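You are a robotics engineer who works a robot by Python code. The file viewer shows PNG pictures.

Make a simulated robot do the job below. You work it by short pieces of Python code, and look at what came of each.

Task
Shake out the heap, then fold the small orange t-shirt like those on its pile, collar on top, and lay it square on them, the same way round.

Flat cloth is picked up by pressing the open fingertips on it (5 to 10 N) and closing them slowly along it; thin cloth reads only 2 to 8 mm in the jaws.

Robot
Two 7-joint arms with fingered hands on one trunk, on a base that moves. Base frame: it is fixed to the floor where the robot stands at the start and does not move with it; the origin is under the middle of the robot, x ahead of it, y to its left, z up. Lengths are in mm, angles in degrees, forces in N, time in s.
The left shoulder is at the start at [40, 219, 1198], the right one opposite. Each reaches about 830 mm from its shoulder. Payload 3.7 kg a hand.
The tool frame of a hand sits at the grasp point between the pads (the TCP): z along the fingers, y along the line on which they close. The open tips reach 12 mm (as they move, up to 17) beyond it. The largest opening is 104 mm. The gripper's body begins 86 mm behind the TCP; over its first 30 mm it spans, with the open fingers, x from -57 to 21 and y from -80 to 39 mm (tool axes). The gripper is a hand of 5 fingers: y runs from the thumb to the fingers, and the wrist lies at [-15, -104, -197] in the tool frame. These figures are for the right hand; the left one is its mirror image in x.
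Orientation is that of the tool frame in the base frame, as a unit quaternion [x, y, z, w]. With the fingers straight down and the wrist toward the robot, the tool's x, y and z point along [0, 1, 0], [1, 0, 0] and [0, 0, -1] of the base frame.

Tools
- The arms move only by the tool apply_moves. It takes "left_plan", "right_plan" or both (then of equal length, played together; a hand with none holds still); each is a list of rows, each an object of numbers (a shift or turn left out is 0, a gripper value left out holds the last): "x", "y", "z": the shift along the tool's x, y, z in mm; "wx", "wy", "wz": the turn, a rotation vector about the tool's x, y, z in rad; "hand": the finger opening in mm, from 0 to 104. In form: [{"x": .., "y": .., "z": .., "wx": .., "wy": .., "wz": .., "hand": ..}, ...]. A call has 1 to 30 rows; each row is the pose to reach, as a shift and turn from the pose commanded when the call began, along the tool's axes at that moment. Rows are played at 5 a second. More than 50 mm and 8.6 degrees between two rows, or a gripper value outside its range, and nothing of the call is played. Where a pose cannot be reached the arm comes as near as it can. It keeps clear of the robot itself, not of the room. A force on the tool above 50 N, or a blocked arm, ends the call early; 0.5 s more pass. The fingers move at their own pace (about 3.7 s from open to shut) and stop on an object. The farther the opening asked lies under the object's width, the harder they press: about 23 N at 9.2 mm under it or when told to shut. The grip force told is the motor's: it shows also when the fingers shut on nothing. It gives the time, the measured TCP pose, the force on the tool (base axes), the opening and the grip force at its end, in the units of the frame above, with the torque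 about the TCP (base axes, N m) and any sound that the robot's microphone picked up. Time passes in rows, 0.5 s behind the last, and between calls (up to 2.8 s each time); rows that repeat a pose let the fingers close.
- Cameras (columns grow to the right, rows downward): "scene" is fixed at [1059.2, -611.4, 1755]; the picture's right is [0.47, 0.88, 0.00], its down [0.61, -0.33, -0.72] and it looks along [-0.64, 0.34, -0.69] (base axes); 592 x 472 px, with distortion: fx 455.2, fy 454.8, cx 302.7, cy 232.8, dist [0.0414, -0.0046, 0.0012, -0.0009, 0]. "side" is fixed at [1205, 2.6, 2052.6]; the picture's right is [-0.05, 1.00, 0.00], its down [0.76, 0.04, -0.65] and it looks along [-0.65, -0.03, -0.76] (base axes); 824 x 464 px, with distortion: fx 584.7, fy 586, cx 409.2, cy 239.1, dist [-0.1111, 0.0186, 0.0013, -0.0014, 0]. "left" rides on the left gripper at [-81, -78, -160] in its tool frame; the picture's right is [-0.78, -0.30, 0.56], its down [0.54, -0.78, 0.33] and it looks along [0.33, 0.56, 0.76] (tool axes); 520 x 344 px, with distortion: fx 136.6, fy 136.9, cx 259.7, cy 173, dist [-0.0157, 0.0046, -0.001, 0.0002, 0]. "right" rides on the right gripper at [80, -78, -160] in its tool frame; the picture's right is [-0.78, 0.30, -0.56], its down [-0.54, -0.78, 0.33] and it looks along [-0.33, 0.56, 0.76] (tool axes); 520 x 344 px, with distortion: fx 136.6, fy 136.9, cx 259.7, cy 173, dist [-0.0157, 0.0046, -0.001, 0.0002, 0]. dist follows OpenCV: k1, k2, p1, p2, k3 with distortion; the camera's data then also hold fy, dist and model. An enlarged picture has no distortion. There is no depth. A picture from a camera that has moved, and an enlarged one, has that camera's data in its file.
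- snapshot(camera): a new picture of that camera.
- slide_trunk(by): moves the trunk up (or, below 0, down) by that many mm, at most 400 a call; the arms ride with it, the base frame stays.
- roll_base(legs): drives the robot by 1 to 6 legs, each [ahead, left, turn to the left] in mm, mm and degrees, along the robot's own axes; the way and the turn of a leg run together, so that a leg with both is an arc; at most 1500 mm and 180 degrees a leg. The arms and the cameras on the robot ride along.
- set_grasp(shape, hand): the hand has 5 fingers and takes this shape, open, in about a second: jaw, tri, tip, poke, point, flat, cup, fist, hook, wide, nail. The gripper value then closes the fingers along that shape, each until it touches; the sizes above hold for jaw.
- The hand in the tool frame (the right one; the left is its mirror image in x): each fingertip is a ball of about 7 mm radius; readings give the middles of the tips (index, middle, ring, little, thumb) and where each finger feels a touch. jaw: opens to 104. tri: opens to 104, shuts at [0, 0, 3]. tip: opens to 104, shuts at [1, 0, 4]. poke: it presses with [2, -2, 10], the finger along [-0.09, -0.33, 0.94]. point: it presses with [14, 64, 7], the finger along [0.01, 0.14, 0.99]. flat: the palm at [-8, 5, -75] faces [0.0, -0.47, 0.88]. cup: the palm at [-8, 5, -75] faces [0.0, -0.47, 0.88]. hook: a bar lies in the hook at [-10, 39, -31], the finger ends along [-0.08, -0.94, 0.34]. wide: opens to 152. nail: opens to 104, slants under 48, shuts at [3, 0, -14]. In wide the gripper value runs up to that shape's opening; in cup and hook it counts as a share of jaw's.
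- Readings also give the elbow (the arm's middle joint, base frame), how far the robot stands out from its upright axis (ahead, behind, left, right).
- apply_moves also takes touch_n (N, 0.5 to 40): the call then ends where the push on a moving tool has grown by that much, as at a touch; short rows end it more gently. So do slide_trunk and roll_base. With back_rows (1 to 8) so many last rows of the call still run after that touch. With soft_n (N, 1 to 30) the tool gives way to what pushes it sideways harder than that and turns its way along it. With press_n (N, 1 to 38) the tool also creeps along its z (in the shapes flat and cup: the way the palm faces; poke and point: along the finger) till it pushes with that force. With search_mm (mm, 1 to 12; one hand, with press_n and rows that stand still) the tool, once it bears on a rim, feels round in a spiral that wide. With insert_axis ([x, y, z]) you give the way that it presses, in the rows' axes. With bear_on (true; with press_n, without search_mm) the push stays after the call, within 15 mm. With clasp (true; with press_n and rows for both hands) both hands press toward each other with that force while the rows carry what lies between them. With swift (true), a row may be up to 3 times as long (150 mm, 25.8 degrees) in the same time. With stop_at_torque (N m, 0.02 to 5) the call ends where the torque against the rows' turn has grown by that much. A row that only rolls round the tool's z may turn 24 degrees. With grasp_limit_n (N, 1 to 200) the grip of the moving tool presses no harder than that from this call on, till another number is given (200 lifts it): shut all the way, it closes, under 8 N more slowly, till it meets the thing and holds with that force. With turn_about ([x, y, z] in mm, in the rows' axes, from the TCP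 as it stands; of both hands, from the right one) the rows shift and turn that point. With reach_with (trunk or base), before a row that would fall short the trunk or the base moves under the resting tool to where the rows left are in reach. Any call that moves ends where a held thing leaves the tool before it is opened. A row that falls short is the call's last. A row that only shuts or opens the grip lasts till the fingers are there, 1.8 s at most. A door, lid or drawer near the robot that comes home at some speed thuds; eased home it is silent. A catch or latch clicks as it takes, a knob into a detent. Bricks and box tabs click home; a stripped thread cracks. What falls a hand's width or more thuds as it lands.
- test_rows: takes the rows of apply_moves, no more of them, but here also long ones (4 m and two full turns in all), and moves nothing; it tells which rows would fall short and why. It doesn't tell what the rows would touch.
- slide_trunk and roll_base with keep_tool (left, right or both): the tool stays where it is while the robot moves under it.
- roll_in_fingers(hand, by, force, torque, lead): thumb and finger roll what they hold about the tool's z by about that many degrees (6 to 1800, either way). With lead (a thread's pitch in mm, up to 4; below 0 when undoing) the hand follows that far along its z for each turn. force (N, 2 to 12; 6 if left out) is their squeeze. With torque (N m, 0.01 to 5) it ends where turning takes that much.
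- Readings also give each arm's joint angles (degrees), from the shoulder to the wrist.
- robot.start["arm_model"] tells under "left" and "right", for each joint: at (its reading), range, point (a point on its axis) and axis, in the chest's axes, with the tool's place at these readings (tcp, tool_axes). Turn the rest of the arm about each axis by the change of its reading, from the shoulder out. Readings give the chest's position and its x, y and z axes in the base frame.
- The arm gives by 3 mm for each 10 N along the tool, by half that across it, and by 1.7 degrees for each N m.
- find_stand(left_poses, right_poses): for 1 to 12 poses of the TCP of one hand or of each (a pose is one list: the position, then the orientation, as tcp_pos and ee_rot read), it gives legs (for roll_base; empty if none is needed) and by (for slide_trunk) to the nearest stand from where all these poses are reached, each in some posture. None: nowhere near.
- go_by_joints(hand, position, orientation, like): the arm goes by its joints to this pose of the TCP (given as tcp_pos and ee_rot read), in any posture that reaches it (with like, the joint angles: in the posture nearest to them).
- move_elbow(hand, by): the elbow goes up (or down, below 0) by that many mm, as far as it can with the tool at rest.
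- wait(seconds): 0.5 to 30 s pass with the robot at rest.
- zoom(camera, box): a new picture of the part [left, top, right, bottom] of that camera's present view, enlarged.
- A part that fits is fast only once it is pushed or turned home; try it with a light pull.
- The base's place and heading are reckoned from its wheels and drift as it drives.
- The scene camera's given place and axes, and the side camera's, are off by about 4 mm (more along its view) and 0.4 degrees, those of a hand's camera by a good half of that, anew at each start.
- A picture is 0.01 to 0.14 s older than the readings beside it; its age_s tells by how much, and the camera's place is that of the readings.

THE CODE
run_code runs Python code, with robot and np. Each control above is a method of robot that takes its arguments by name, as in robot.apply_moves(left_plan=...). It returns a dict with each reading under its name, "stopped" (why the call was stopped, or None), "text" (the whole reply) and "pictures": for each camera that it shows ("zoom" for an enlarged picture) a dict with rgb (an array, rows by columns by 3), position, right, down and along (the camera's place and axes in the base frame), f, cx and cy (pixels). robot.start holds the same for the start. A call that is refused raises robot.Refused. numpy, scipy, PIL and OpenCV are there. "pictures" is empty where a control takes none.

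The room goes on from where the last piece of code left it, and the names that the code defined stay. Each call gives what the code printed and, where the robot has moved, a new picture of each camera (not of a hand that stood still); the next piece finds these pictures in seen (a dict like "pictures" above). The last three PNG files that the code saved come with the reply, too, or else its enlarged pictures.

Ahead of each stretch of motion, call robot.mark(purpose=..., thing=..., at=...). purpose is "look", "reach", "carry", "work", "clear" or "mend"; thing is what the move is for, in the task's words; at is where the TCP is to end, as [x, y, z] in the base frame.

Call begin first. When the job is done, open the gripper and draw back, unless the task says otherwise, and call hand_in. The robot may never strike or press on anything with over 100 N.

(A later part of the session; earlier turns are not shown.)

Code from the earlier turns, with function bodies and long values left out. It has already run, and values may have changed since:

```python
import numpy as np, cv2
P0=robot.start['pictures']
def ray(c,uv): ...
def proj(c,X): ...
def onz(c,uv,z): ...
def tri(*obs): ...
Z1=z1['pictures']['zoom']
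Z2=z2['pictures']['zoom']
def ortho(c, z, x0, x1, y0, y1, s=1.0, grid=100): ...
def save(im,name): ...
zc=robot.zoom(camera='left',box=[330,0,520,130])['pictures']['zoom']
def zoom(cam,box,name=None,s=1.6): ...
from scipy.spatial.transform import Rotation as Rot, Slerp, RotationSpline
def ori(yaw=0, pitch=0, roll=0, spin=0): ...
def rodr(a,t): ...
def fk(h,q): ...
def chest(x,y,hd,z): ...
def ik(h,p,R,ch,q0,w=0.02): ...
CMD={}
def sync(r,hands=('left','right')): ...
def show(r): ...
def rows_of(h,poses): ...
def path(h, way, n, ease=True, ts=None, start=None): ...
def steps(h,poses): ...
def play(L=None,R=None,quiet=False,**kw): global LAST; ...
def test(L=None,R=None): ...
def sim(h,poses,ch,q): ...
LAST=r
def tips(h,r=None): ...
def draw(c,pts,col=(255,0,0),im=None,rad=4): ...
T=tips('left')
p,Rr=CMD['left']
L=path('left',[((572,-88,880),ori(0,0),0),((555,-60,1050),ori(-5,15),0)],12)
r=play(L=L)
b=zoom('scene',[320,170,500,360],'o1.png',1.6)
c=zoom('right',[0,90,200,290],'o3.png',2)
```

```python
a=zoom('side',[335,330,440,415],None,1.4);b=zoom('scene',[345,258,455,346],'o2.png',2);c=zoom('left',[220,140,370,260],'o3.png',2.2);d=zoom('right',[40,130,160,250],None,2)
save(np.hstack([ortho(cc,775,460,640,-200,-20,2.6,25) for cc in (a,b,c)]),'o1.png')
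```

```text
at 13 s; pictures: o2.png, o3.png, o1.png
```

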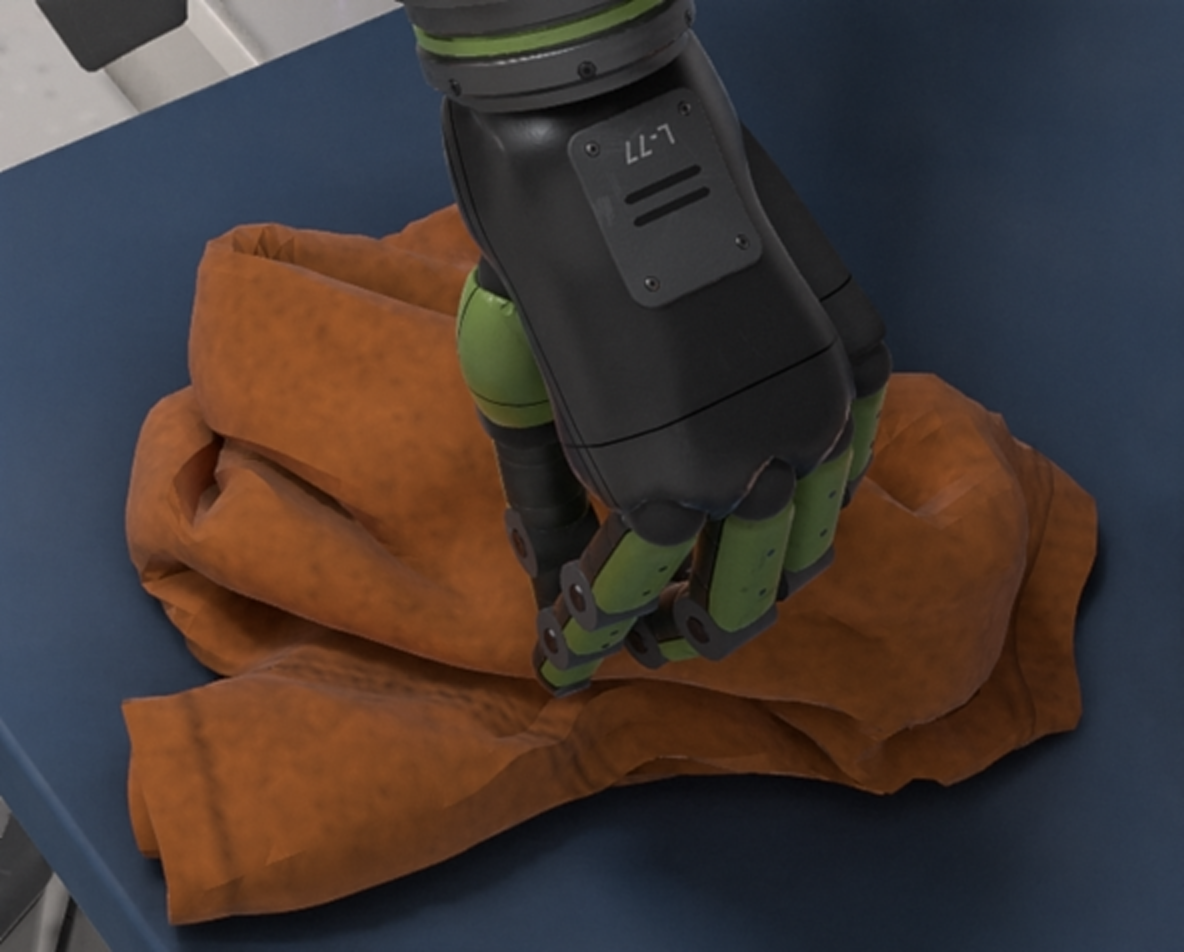

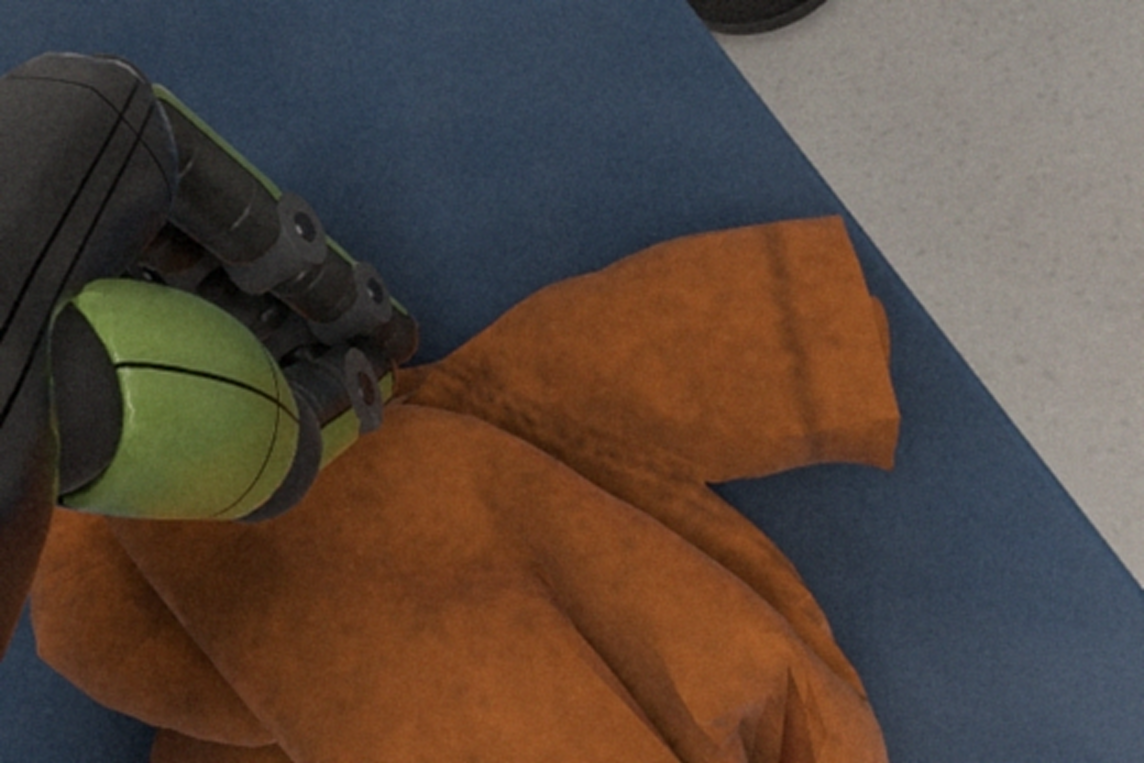

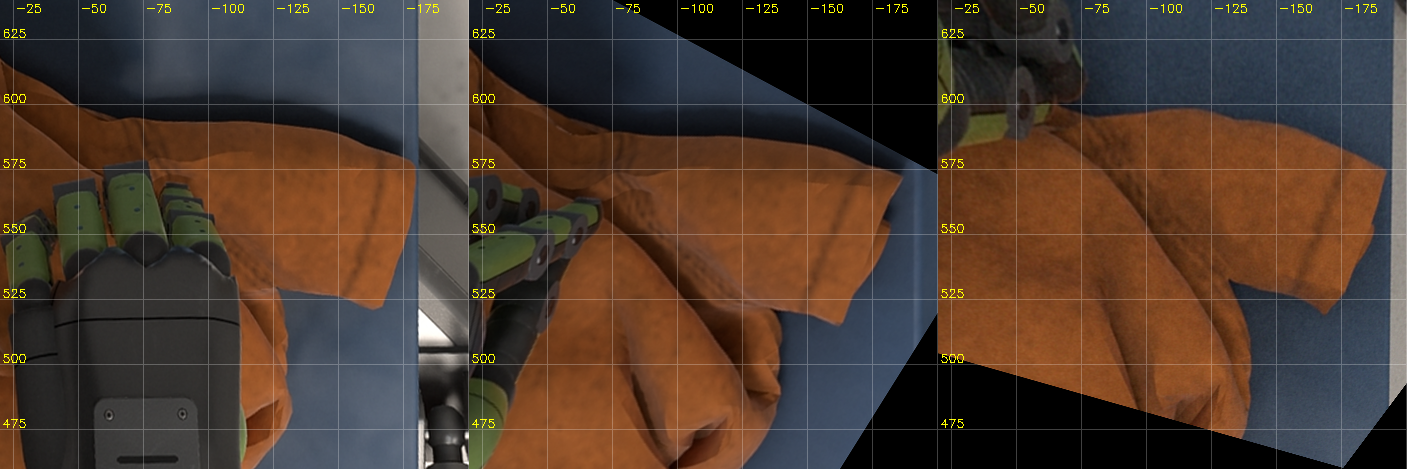

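```python
robot.mark(purpose='mend',thing='small orange t-shirt: grip the shoulder again, deeper',at=[584,-107,768])
L=path('left',[((582,-102,848),ori(15),46),((584,-107,825),ori(22),46),((584,-107,795),ori(22),46)],10,ts=[0.45,0.75,1])
r=play(L=L)
p,Rr=CMD['left']
r=play(L=[(p,Rr,46)]*6,press_n=8)
print(r['left_fingertips'],r.get('left_mean force'))
b=zoom('scene',[345,258,455,346],'o1.png',1.6);c=zoom('left',[200,130,360,250],'o2.png',2)
```

```text
t 15.1 stopped None base [49.0, -111.1, -0.1] chest z 1197.9 out [630.0, 320.0, 280.0, 500.0]
  left [583.9, -107.1, 796.7] F [-0.2, -0.1, 3.7] w 46.7 g 0.0 q [37.2, -1.1, -50.4, 76.6, -7.0, -88.8, 69.0] elb [287.2, 87.0, 954.0]
  right [598.5, -342.0, 1095.6] F [0.1, -0.1, 0.1] w 103.7 g 0.2 q [70.4, 41.6, -43.3, 101.5, -128.1, 98.0, -140.4] elb [321.9, -531.1, 1130.0]
   ["left joints allow a turn about the tool's z of: [140.0, -40.0]"]
t 16.9 stopped None base [49.0, -111.1, -0.1] chest z 1197.9 out [630.0, 320.0, 280.0, 500.0]
  left [584.4, -107.4, 795.7] F [-1.8, 0.5, 7.6] w 46.7 g 0.0 q [37.3, -1.2, -50.2, 76.1, -6.7, -88.5, 68.8] elb [287.0, 86.0, 953.9]
  right [598.5, -342.0, 1095.5] F [0.2, -0.1, 0.0] w 103.7 g 0.1 q [70.4, 41.6, -43.3, 101.4, -128.1, 98.0, -140.5] elb [321.9, -530.0, 1129.0]
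   ["left joints allow a turn about the tool's z of: [140.0, -40.0]"]
[[-6.0, 30.2, 3.1], [11.8, 30.4, 4.4], [28.0, 30.1, 0.3], [42.0, 32.2, -12.2], [0.4, -31.4, 3.4]] [-1.25, 0.07, 6.96]
at 17 s; pictures: scene, left, side, o1.png, o2.png
```

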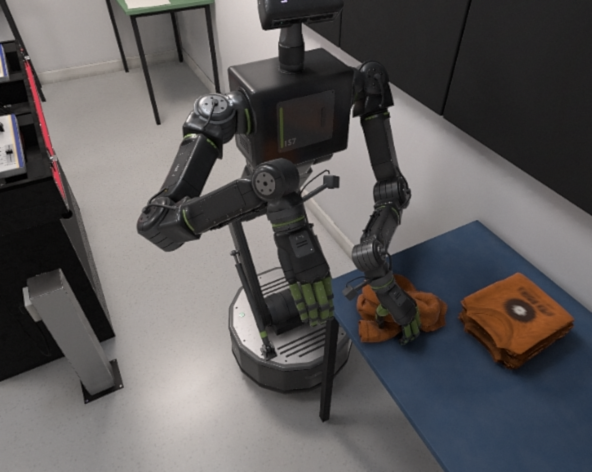

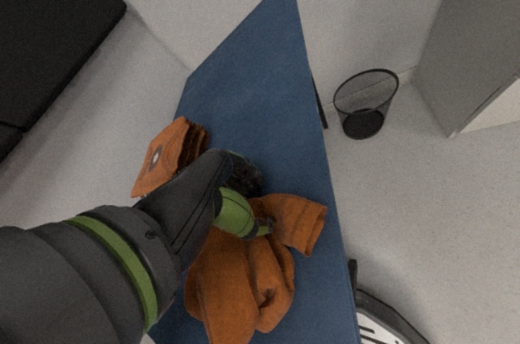

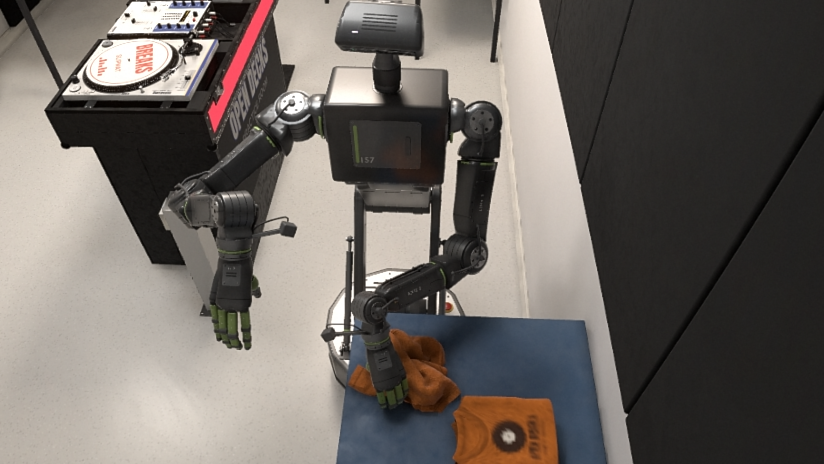

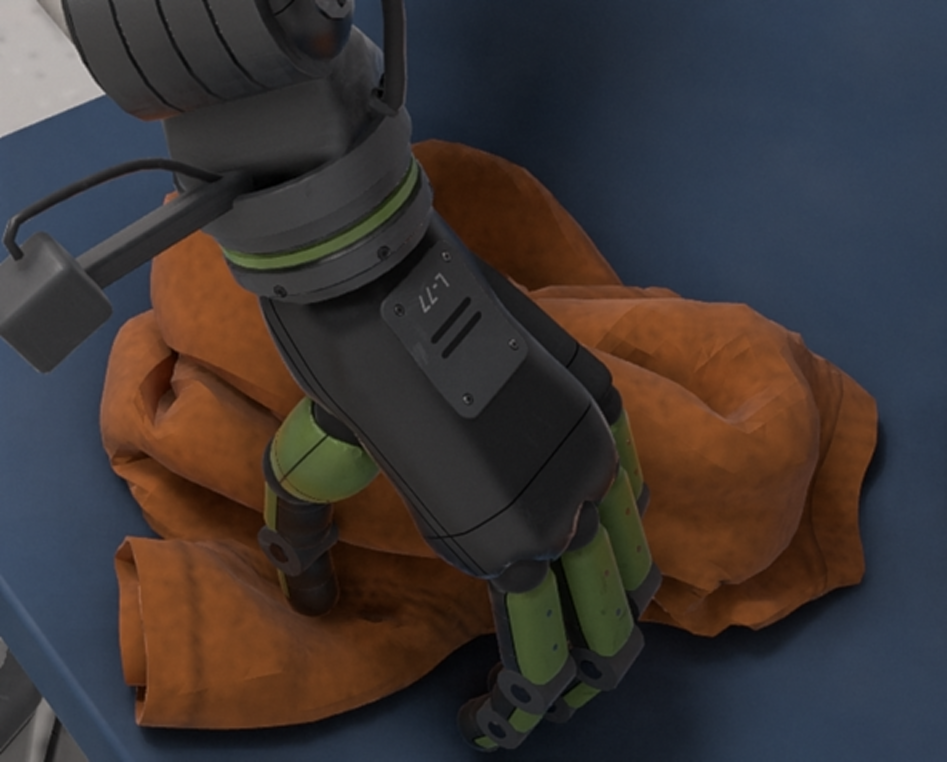

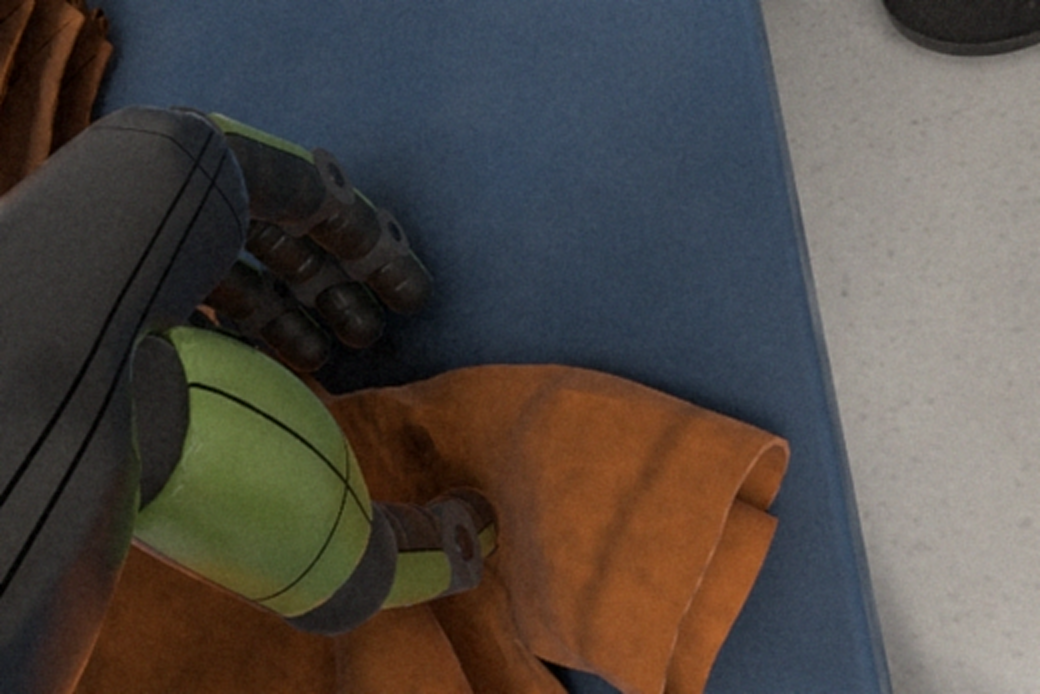

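```python
cl=seen['left'];print(cl['position'])
for z in (750,760,770,780):
    print(z,'now L',onz(c,np.array([(762,0),(890,690)]),z).round().tolist(),'start L',onz(zc,np.array([(0,83),(831,303)])/1.6,z).round().tolist(),
      'start R',onz(P0['right'],np.array([(259,97),(141,289)]),z).round().tolist(), 'scene',onz(Z1,np.array([(0,208),(192,475)]),z).round().tolist(),'side',onz(Z2,np.array([(96,31),(39,459)]),z).round().tolist())
d=zoom('right',[40,130,160,250],'o1.png',2.2)
print([l for l in r['text'].split('\n') if 'touch' in l or 'feel' in l])
```

```text
[ 542.8 -209.9  955.6]
750 now L [[696.0, -195.0, 750.0], [522.0, -193.0, 750.0]] start L [[1299.0, -226.0, 750.0], [584.0, -220.0, 750.0]] start R [[1343.0, -176.0, 750.0], [354.0, -188.0, 750.0]] scene [[422.0, -185.0, 750.0], [787.0, -185.0, 750.0]] side [[348.0, -183.0, 750.0], [763.0, -184.0, 750.0]]
760 now L [[688.0, -196.0, 760.0], [523.0, -194.0, 760.0]] start L [[1279.0, -216.0, 760.0], [581.0, -210.0, 760.0]] start R [[1325.0, -175.0, 760.0], [356.0, -187.0, 760.0]] scene [[429.0, -190.0, 760.0], [789.0, -189.0, 760.0]] side [[355.0, -182.0, 760.0], [766.0, -182.0, 760.0]]
770 now L [[681.0, -197.0, 770.0], [524.0, -194.0, 770.0]] start L [[1259.0, -206.0, 770.0], [577.0, -200.0, 770.0]] start R [[1308.0, -175.0, 770.0], [359.0, -186.0, 770.0]] scene [[435.0, -194.0, 770.0], [792.0, -194.0, 770.0]] side [[361.0, -180.0, 770.0], [769.0, -181.0, 770.0]]
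780 now L [[674.0, -198.0, 780.0], [525.0, -195.0, 780.0]] start L [[1239.0, -196.0, 780.0], [574.0, -190.0, 780.0]] start R [[1291.0, -174.0, 780.0], [361.0, -186.0, 780.0]] scene [[441.0, -198.0, 780.0], [795.0, -198.0, 780.0]] side [[368.0, -179.0, 780.0], [773.0, -180.0, 780.0]]
[]
at 17 s; pictures: o1.png
```

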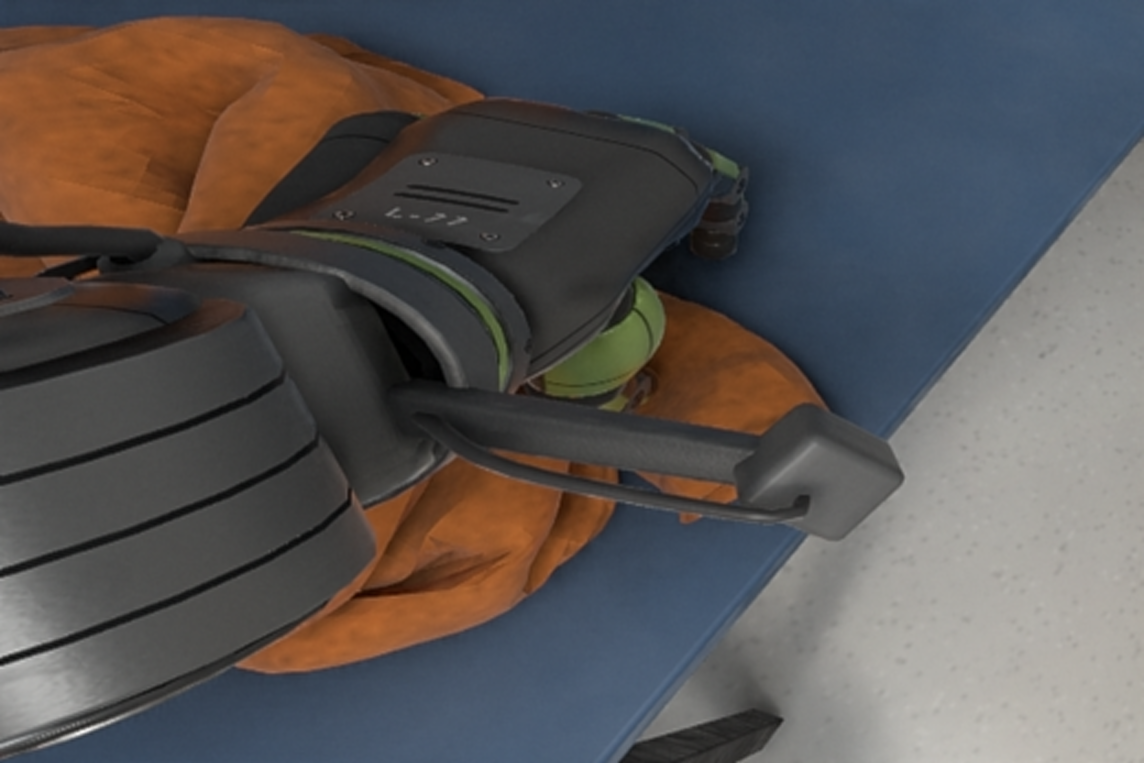

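```python
print(r['left_wrist_torque'])
p,Rr=CMD['left']
r=play(L=[(p,Rr,g) for g in (46,41,36,31,26,26,26,26,26)],press_n=8)
print(r['left_wrist_torque'])
p,Rr=CMD['left']
r=play(L=[(p,Rr,g) for g in (26,26,21,16,11,6,0,0)],press_n=8)
print(r['left_wrist_torque'],r['left_fingertips'])
b=zoom('scene',[345,258,455,346],'o1.png',1.6);c=zoom('left',[200,130,360,250],'o2.png',2)
```

```text
[-0.07, 0.22, -0.03]
t 20.8 stopped None base [49.1, -111.1, -0.1] chest z 1197.9 out [630.0, 320.0, 280.0, 500.0]
  left [585.6, -107.6, 793.7] F [1.8, 0.2, 8.7] w 20.5 g 0.1 q [37.1, -1.2, -50.4, 75.9, -7.3, -87.9, 69.2] elb [287.0, 86.0, 953.9]
  right [598.7, -342.0, 1095.4] F [0.1, -0.1, 0.2] w 103.7 g 0.2 q [70.4, 41.6, -43.3, 101.4, -128.1, 98.0, -140.4] elb [321.9, -530.0, 1129.0]
   ["left joints allow a turn about the tool's z of: [140.0, -40.0]"]
[-0.02, 0.08, 0.0]
t 23.1 stopped None base [49.0, -111.1, -0.1] chest z 1197.9 out [630.0, 320.0, 280.0, 500.0]
  left [584.6, -108.1, 793.2] F [-0.9, 0.5, 8.6] w 9.6 g 23.0 q [37.0, -1.2, -50.5, 75.9, -7.4, -87.8, 69.3] elb [285.9, 85.9, 952.9]
  right [598.5, -342.0, 1095.6] F [0.1, -0.1, 0.1] w 103.7 g 0.2 q [70.4, 41.5, -43.3, 101.4, -128.2, 98.0, -140.5] elb [322.9, -530.0, 1129.1]
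   ["left joints allow a turn about the tool's z of: [130.0, -40.0]", 'left_touch: [[-10.2, 11.1, 11.4], -, -, -, -]']
[-0.02, -0.02, -0.02] [[-5.3, 12.0, 3.6], [10.8, 11.6, 3.4], [29.1, 9.1, 0.6], [42.5, 8.8, -12.1], [-0.6, -4.4, 0.3]]
at 24 s; pictures: scene, left, side, o1.png, o2.png
```

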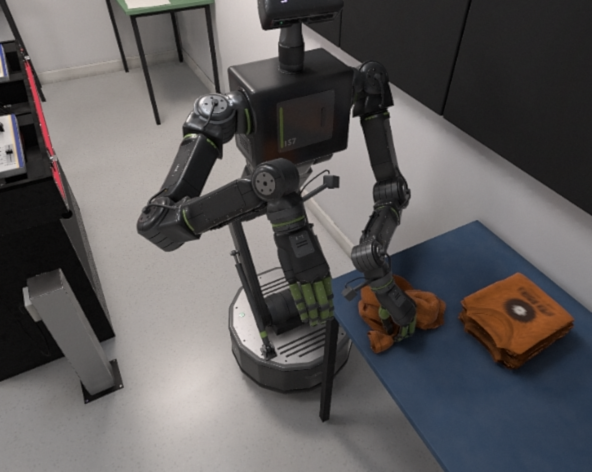

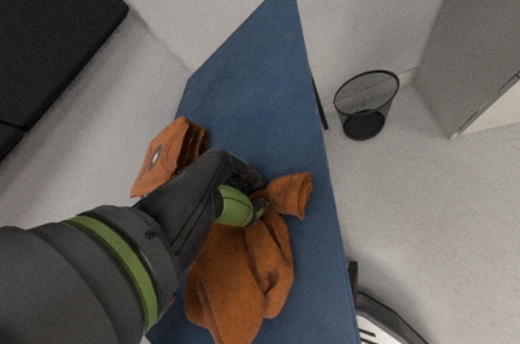

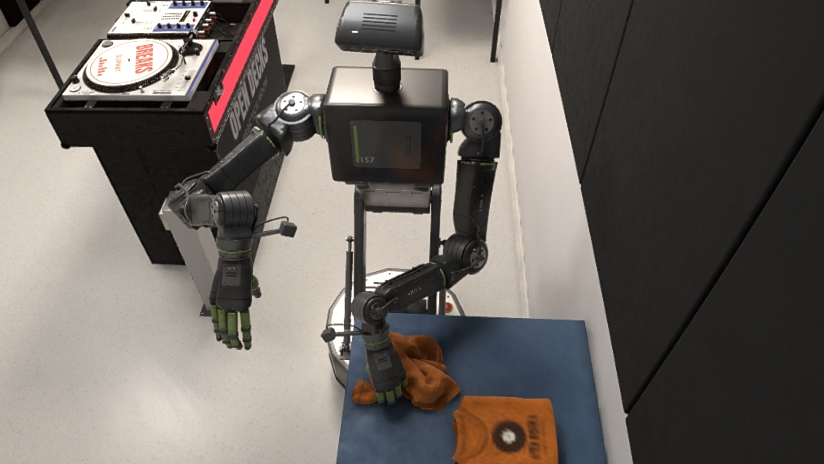

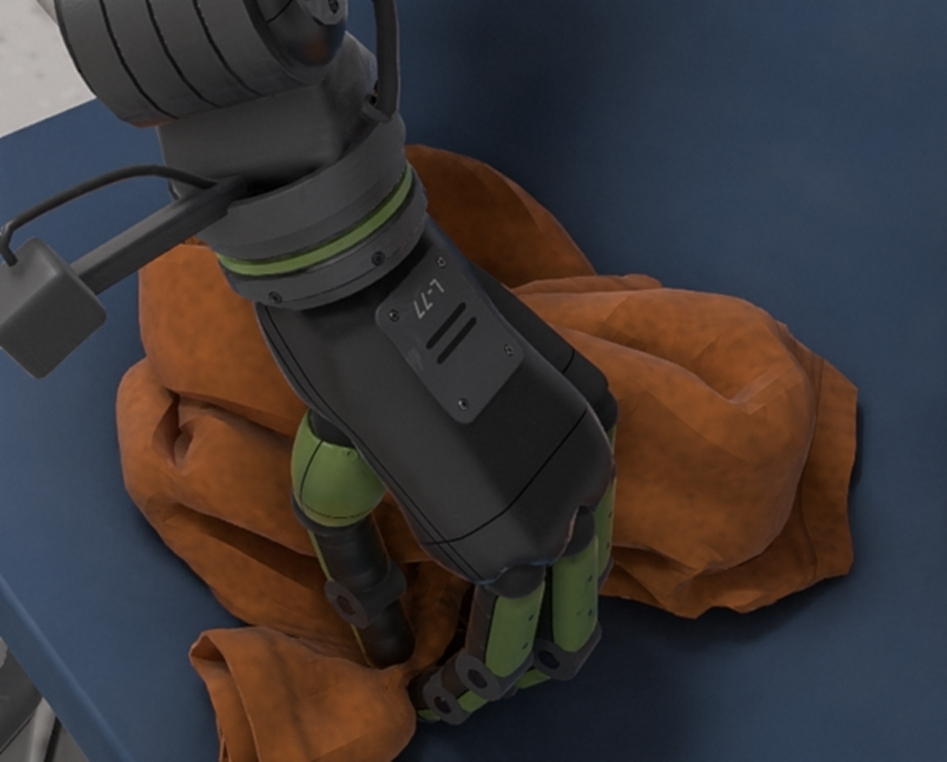

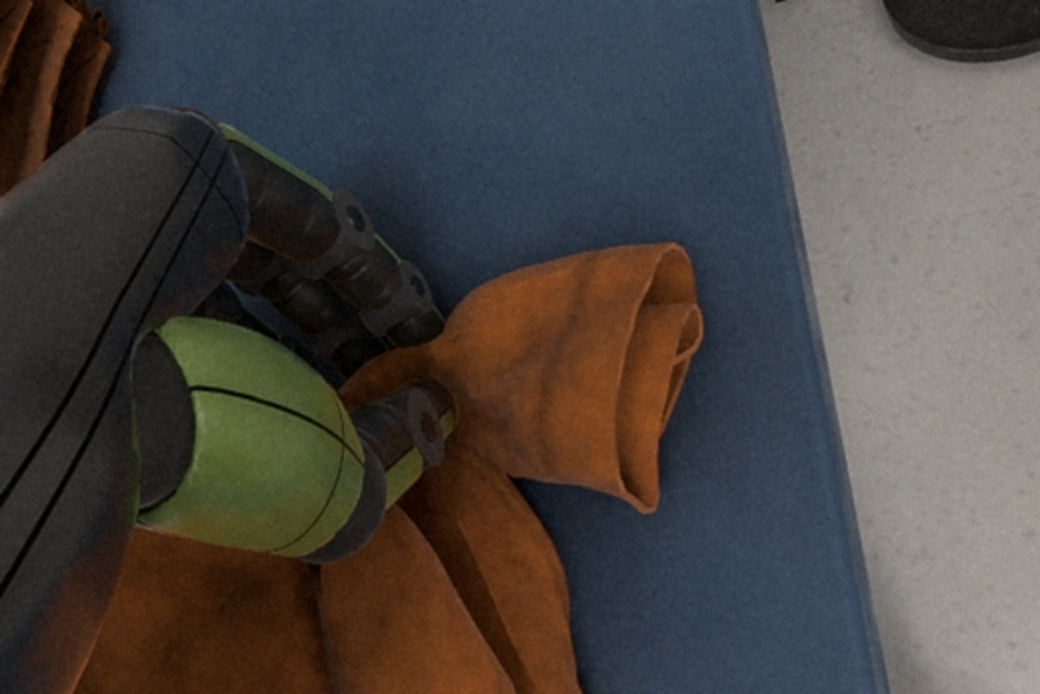

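```python
robot.mark(purpose='work',thing='shake out the heap: lift the t-shirt by a shoulder',at=[545,-60,1120])
L=path('left',[((583,-105,850),ori(22,0),0),((545,-60,1120),ori(5,15),0)],18,ts=[0.25,1])
r=play(L=L)
b=zoom('scene',[300,150,500,360],'o1.png',1.6);a=zoom('side',[320,220,520,420],'o2.png',1.5);c=zoom('right',[0,90,200,290],'o3.png',2)
```

```text
t 27.8 stopped None base [49.0, -111.1, -0.1] chest z 1197.0 out [630.0, 320.0, 370.0, 500.0]
  left [545.2, -60.4, 1115.2] F [0.0, 0.1, -0.8] w 3.8 g 23.3 q [74.3, 17.7, -55.9, 115.9, 28.9, -115.5, 67.3] elb [384.0, 188.9, 1125.0]
  right [598.9, -341.9, 1095.3] F [0.0, -0.1, 0.1] w 103.7 g 0.1 q [70.4, 41.7, -43.2, 101.5, -128.0, 98.1, -140.4] elb [321.9, -530.9, 1129.1]
   ["left joints allow a turn about the tool's z of: [230.0, -100.0]"]
at 29 s; pictures: scene, left, side, o1.png, o2.png, o3.png
```

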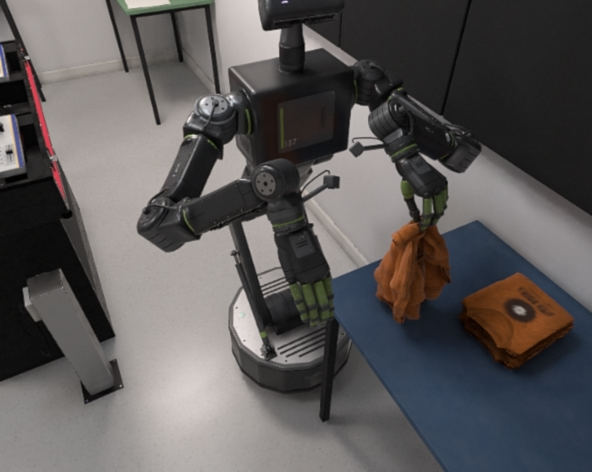

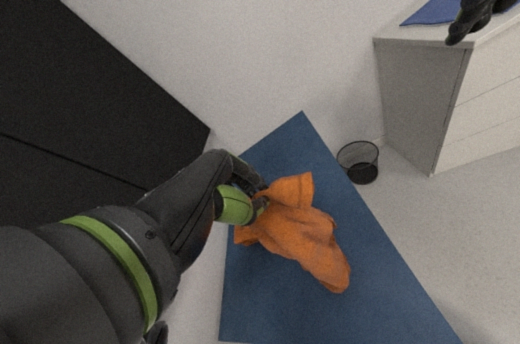

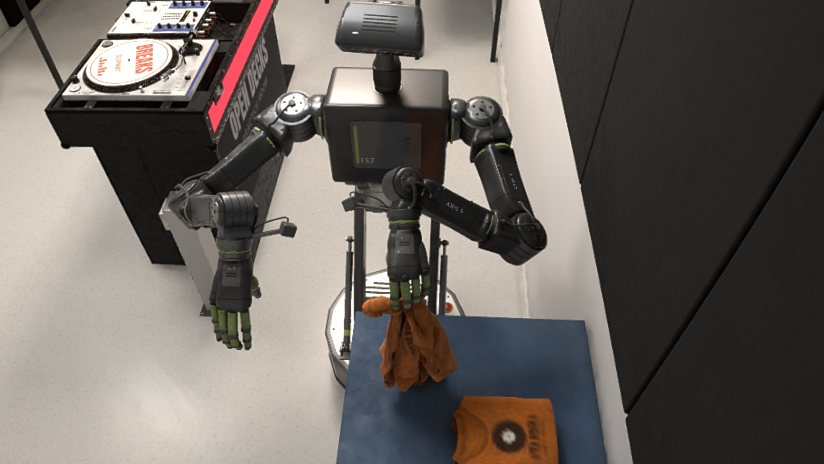

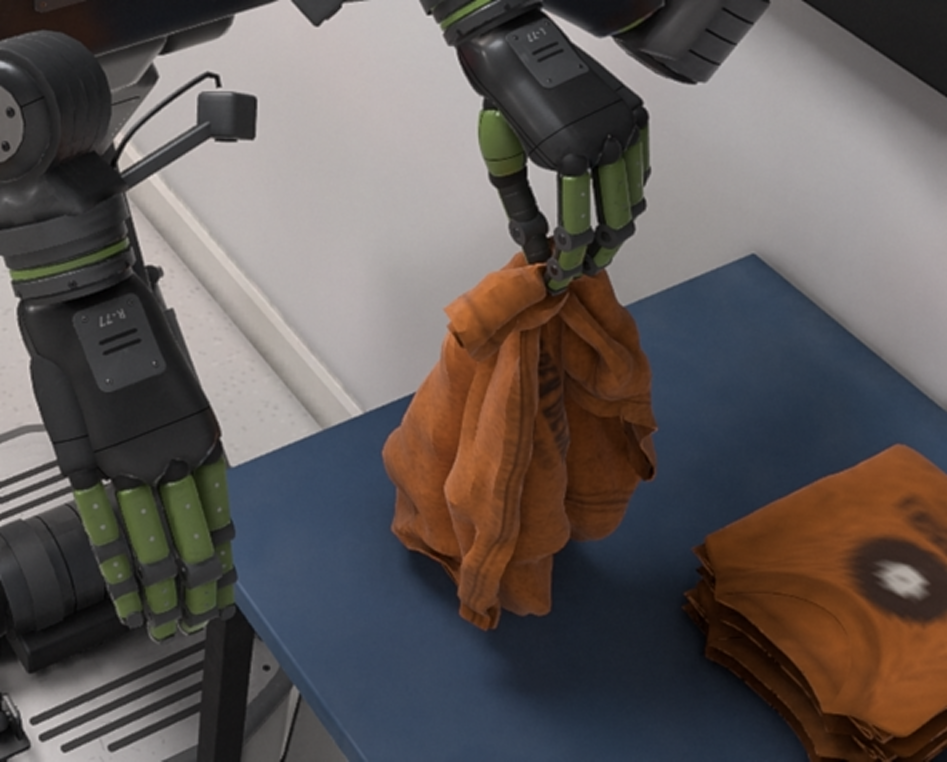

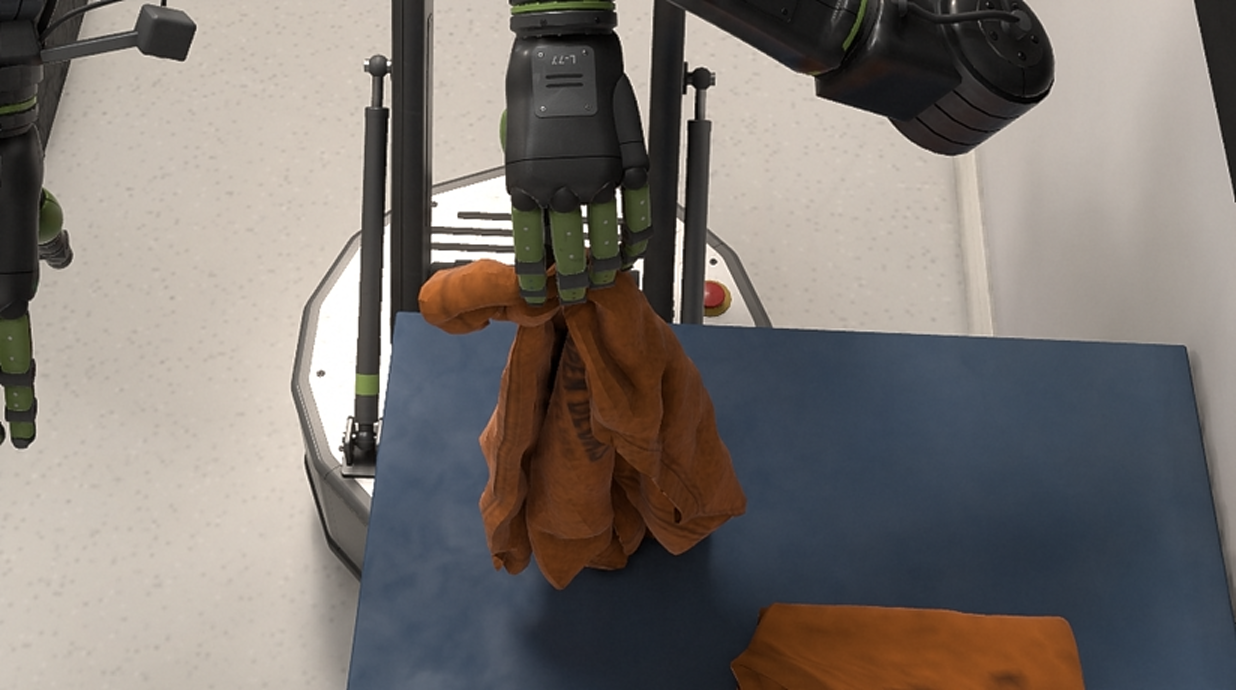

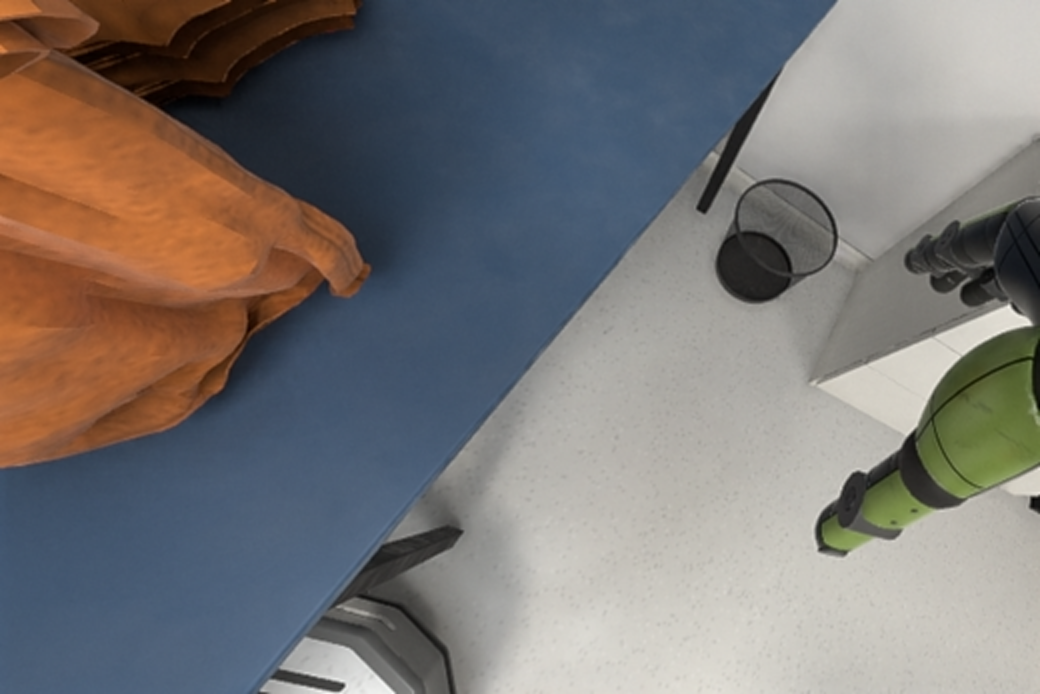

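```python
b=zoom('scene',[360,205,470,330],'o1.png',2.2);a=zoom('side',[350,280,480,400],'o2.png',2);c=zoom('left',[200,150,370,310],'o3.png',2.6)
```

```text
at 29 s; pictures: o1.png, o2.png, o3.png
```

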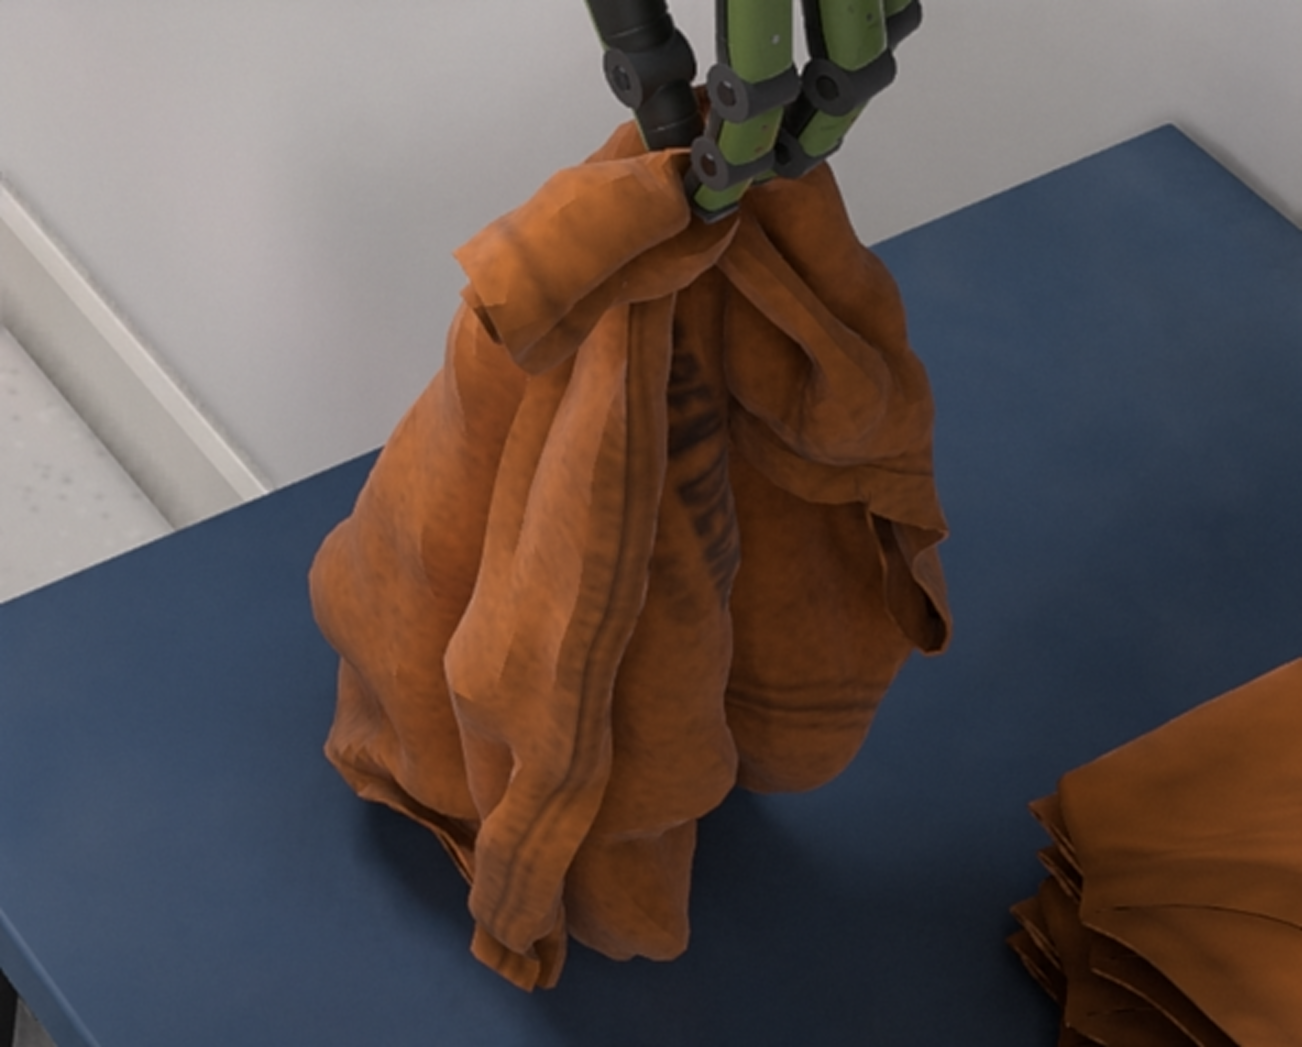

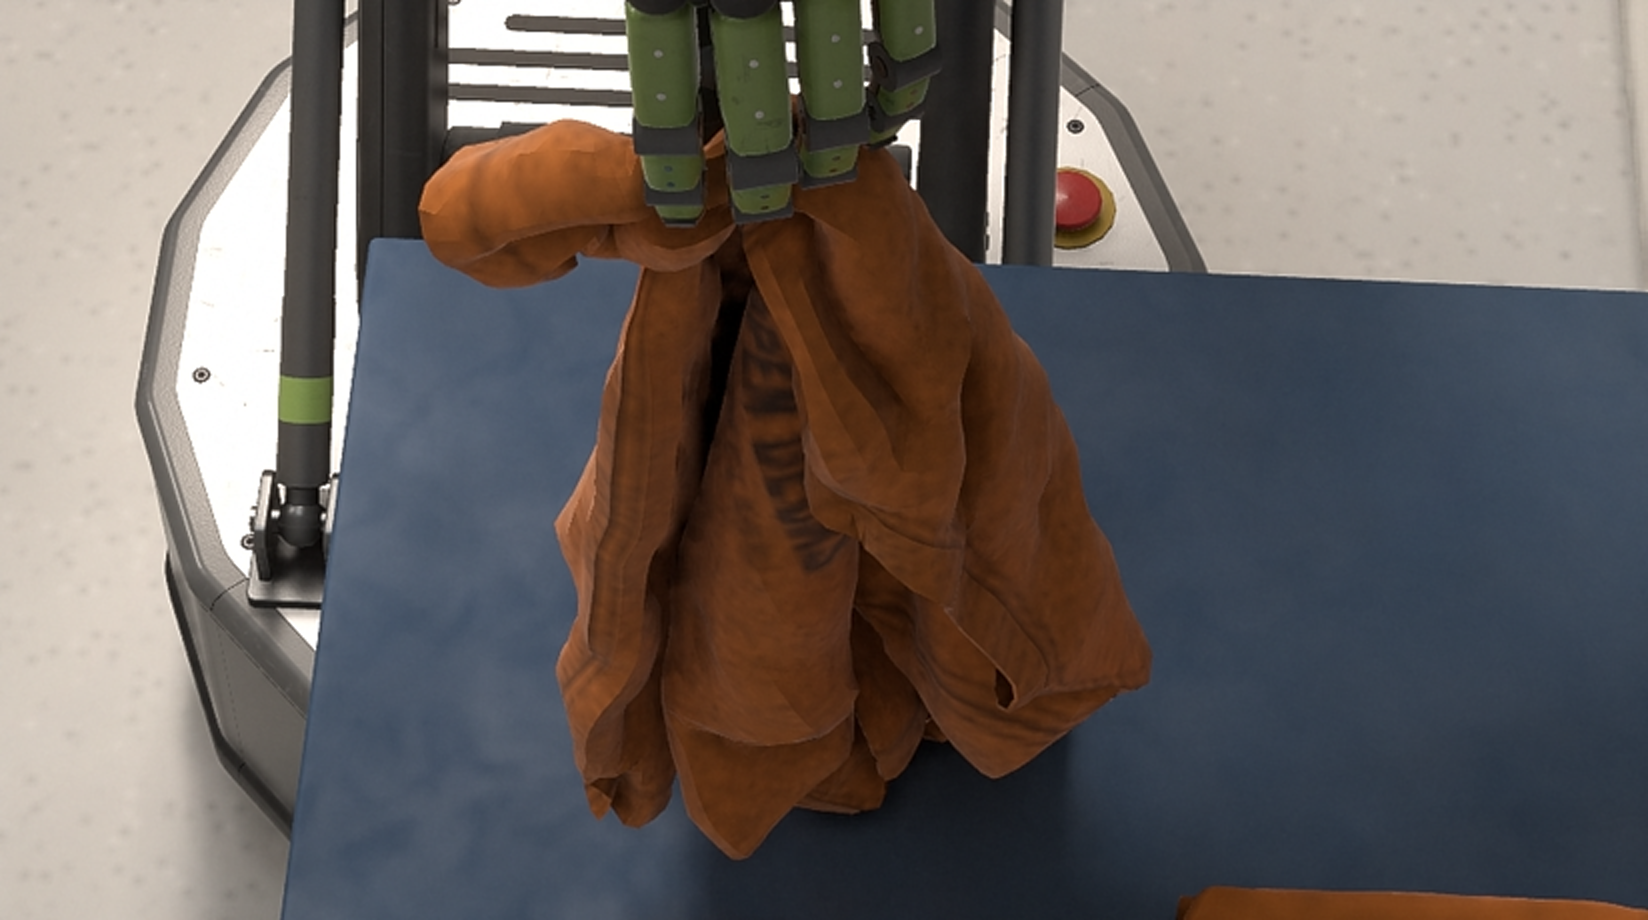

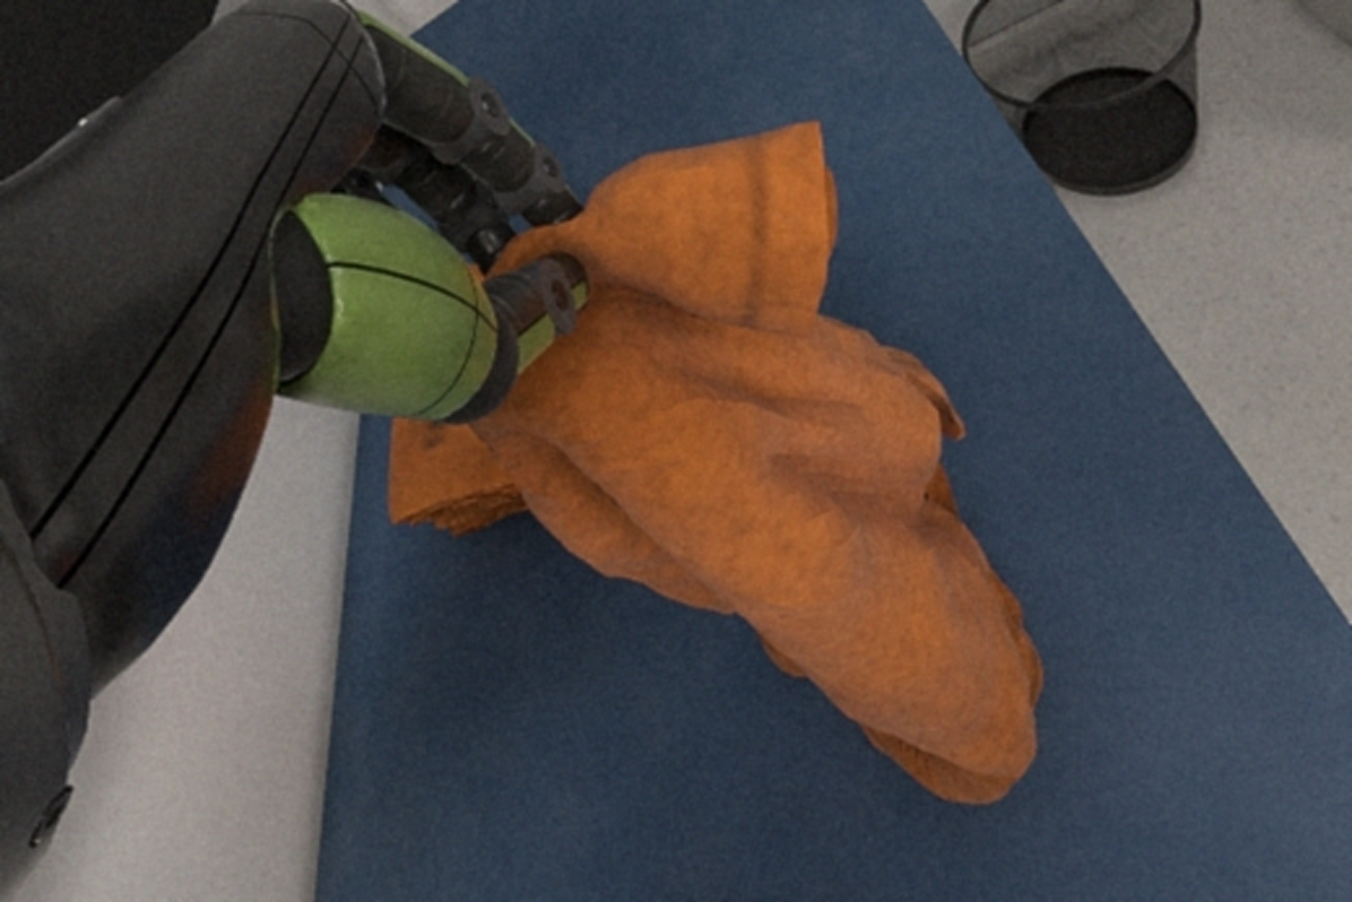

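```python
def zoom_at(cam,X,half,s=1.0,c0=None):
    c0=c0 or robot.snapshot(camera=cam)['pictures'][cam]
    u=proj(c0,X);H,W=c0['rgb'].shape[:2];hy=half*H/W
    x0=int(np.clip(u[0]-half,0,W-2*half));y0=int(np.clip(u[1]-hy,0,H-2*hy))
    return zoom(cam,[x0,y0,x0+int(2*half),y0+int(2*hy)],None,s)
TR=tips('right');TL=tips('left');print(TR.round(1),TL.round(1))
k1=zoom_at('scene',TR.mean(0),50,1.3,P0['scene']);k2=zoom_at('side',TR.mean(0),69,1.3,P0['side'])
k3=zoom_at('scene',TL.mean(0),50,1.3,P0['scene']);k4=zoom_at('side',TL.mean(0),69,1.3,P0['side'])
save(np.hstack([draw(k1,TR),draw(k3,TL)]),'o1.png');save(np.hstack([draw(k2,TR)[:,200:900],draw(k4,TL)[:,200:900]]),'o2.png')
k5=zoom('scene',[300,200,500,359],None,2);k6=zoom('side',[340,290,610,442],None,1.5)
save(np.vstack([k5['rgb'][:620,:1184],k6['rgb'][:300,:1184]]),'o3.png')
```

```text
[[ 656.4 -335.8 1093.1]
 [ 659.1 -352.6 1092.2]
 [ 658.2 -369.1 1096. ]
 [ 656.9 -384.1 1115.1]
 [ 539.3 -341.9 1093.5]] [[ 558.1  -66.  1114.3]
 [ 552.4  -47.5 1113.7]
 [ 546.3  -32.8 1115.9]
 [ 544.2  -17.2 1128.4]
 [ 542.5  -62.2 1113.9]]
at 29 s; pictures: o1.png, o2.png, o3.png
```

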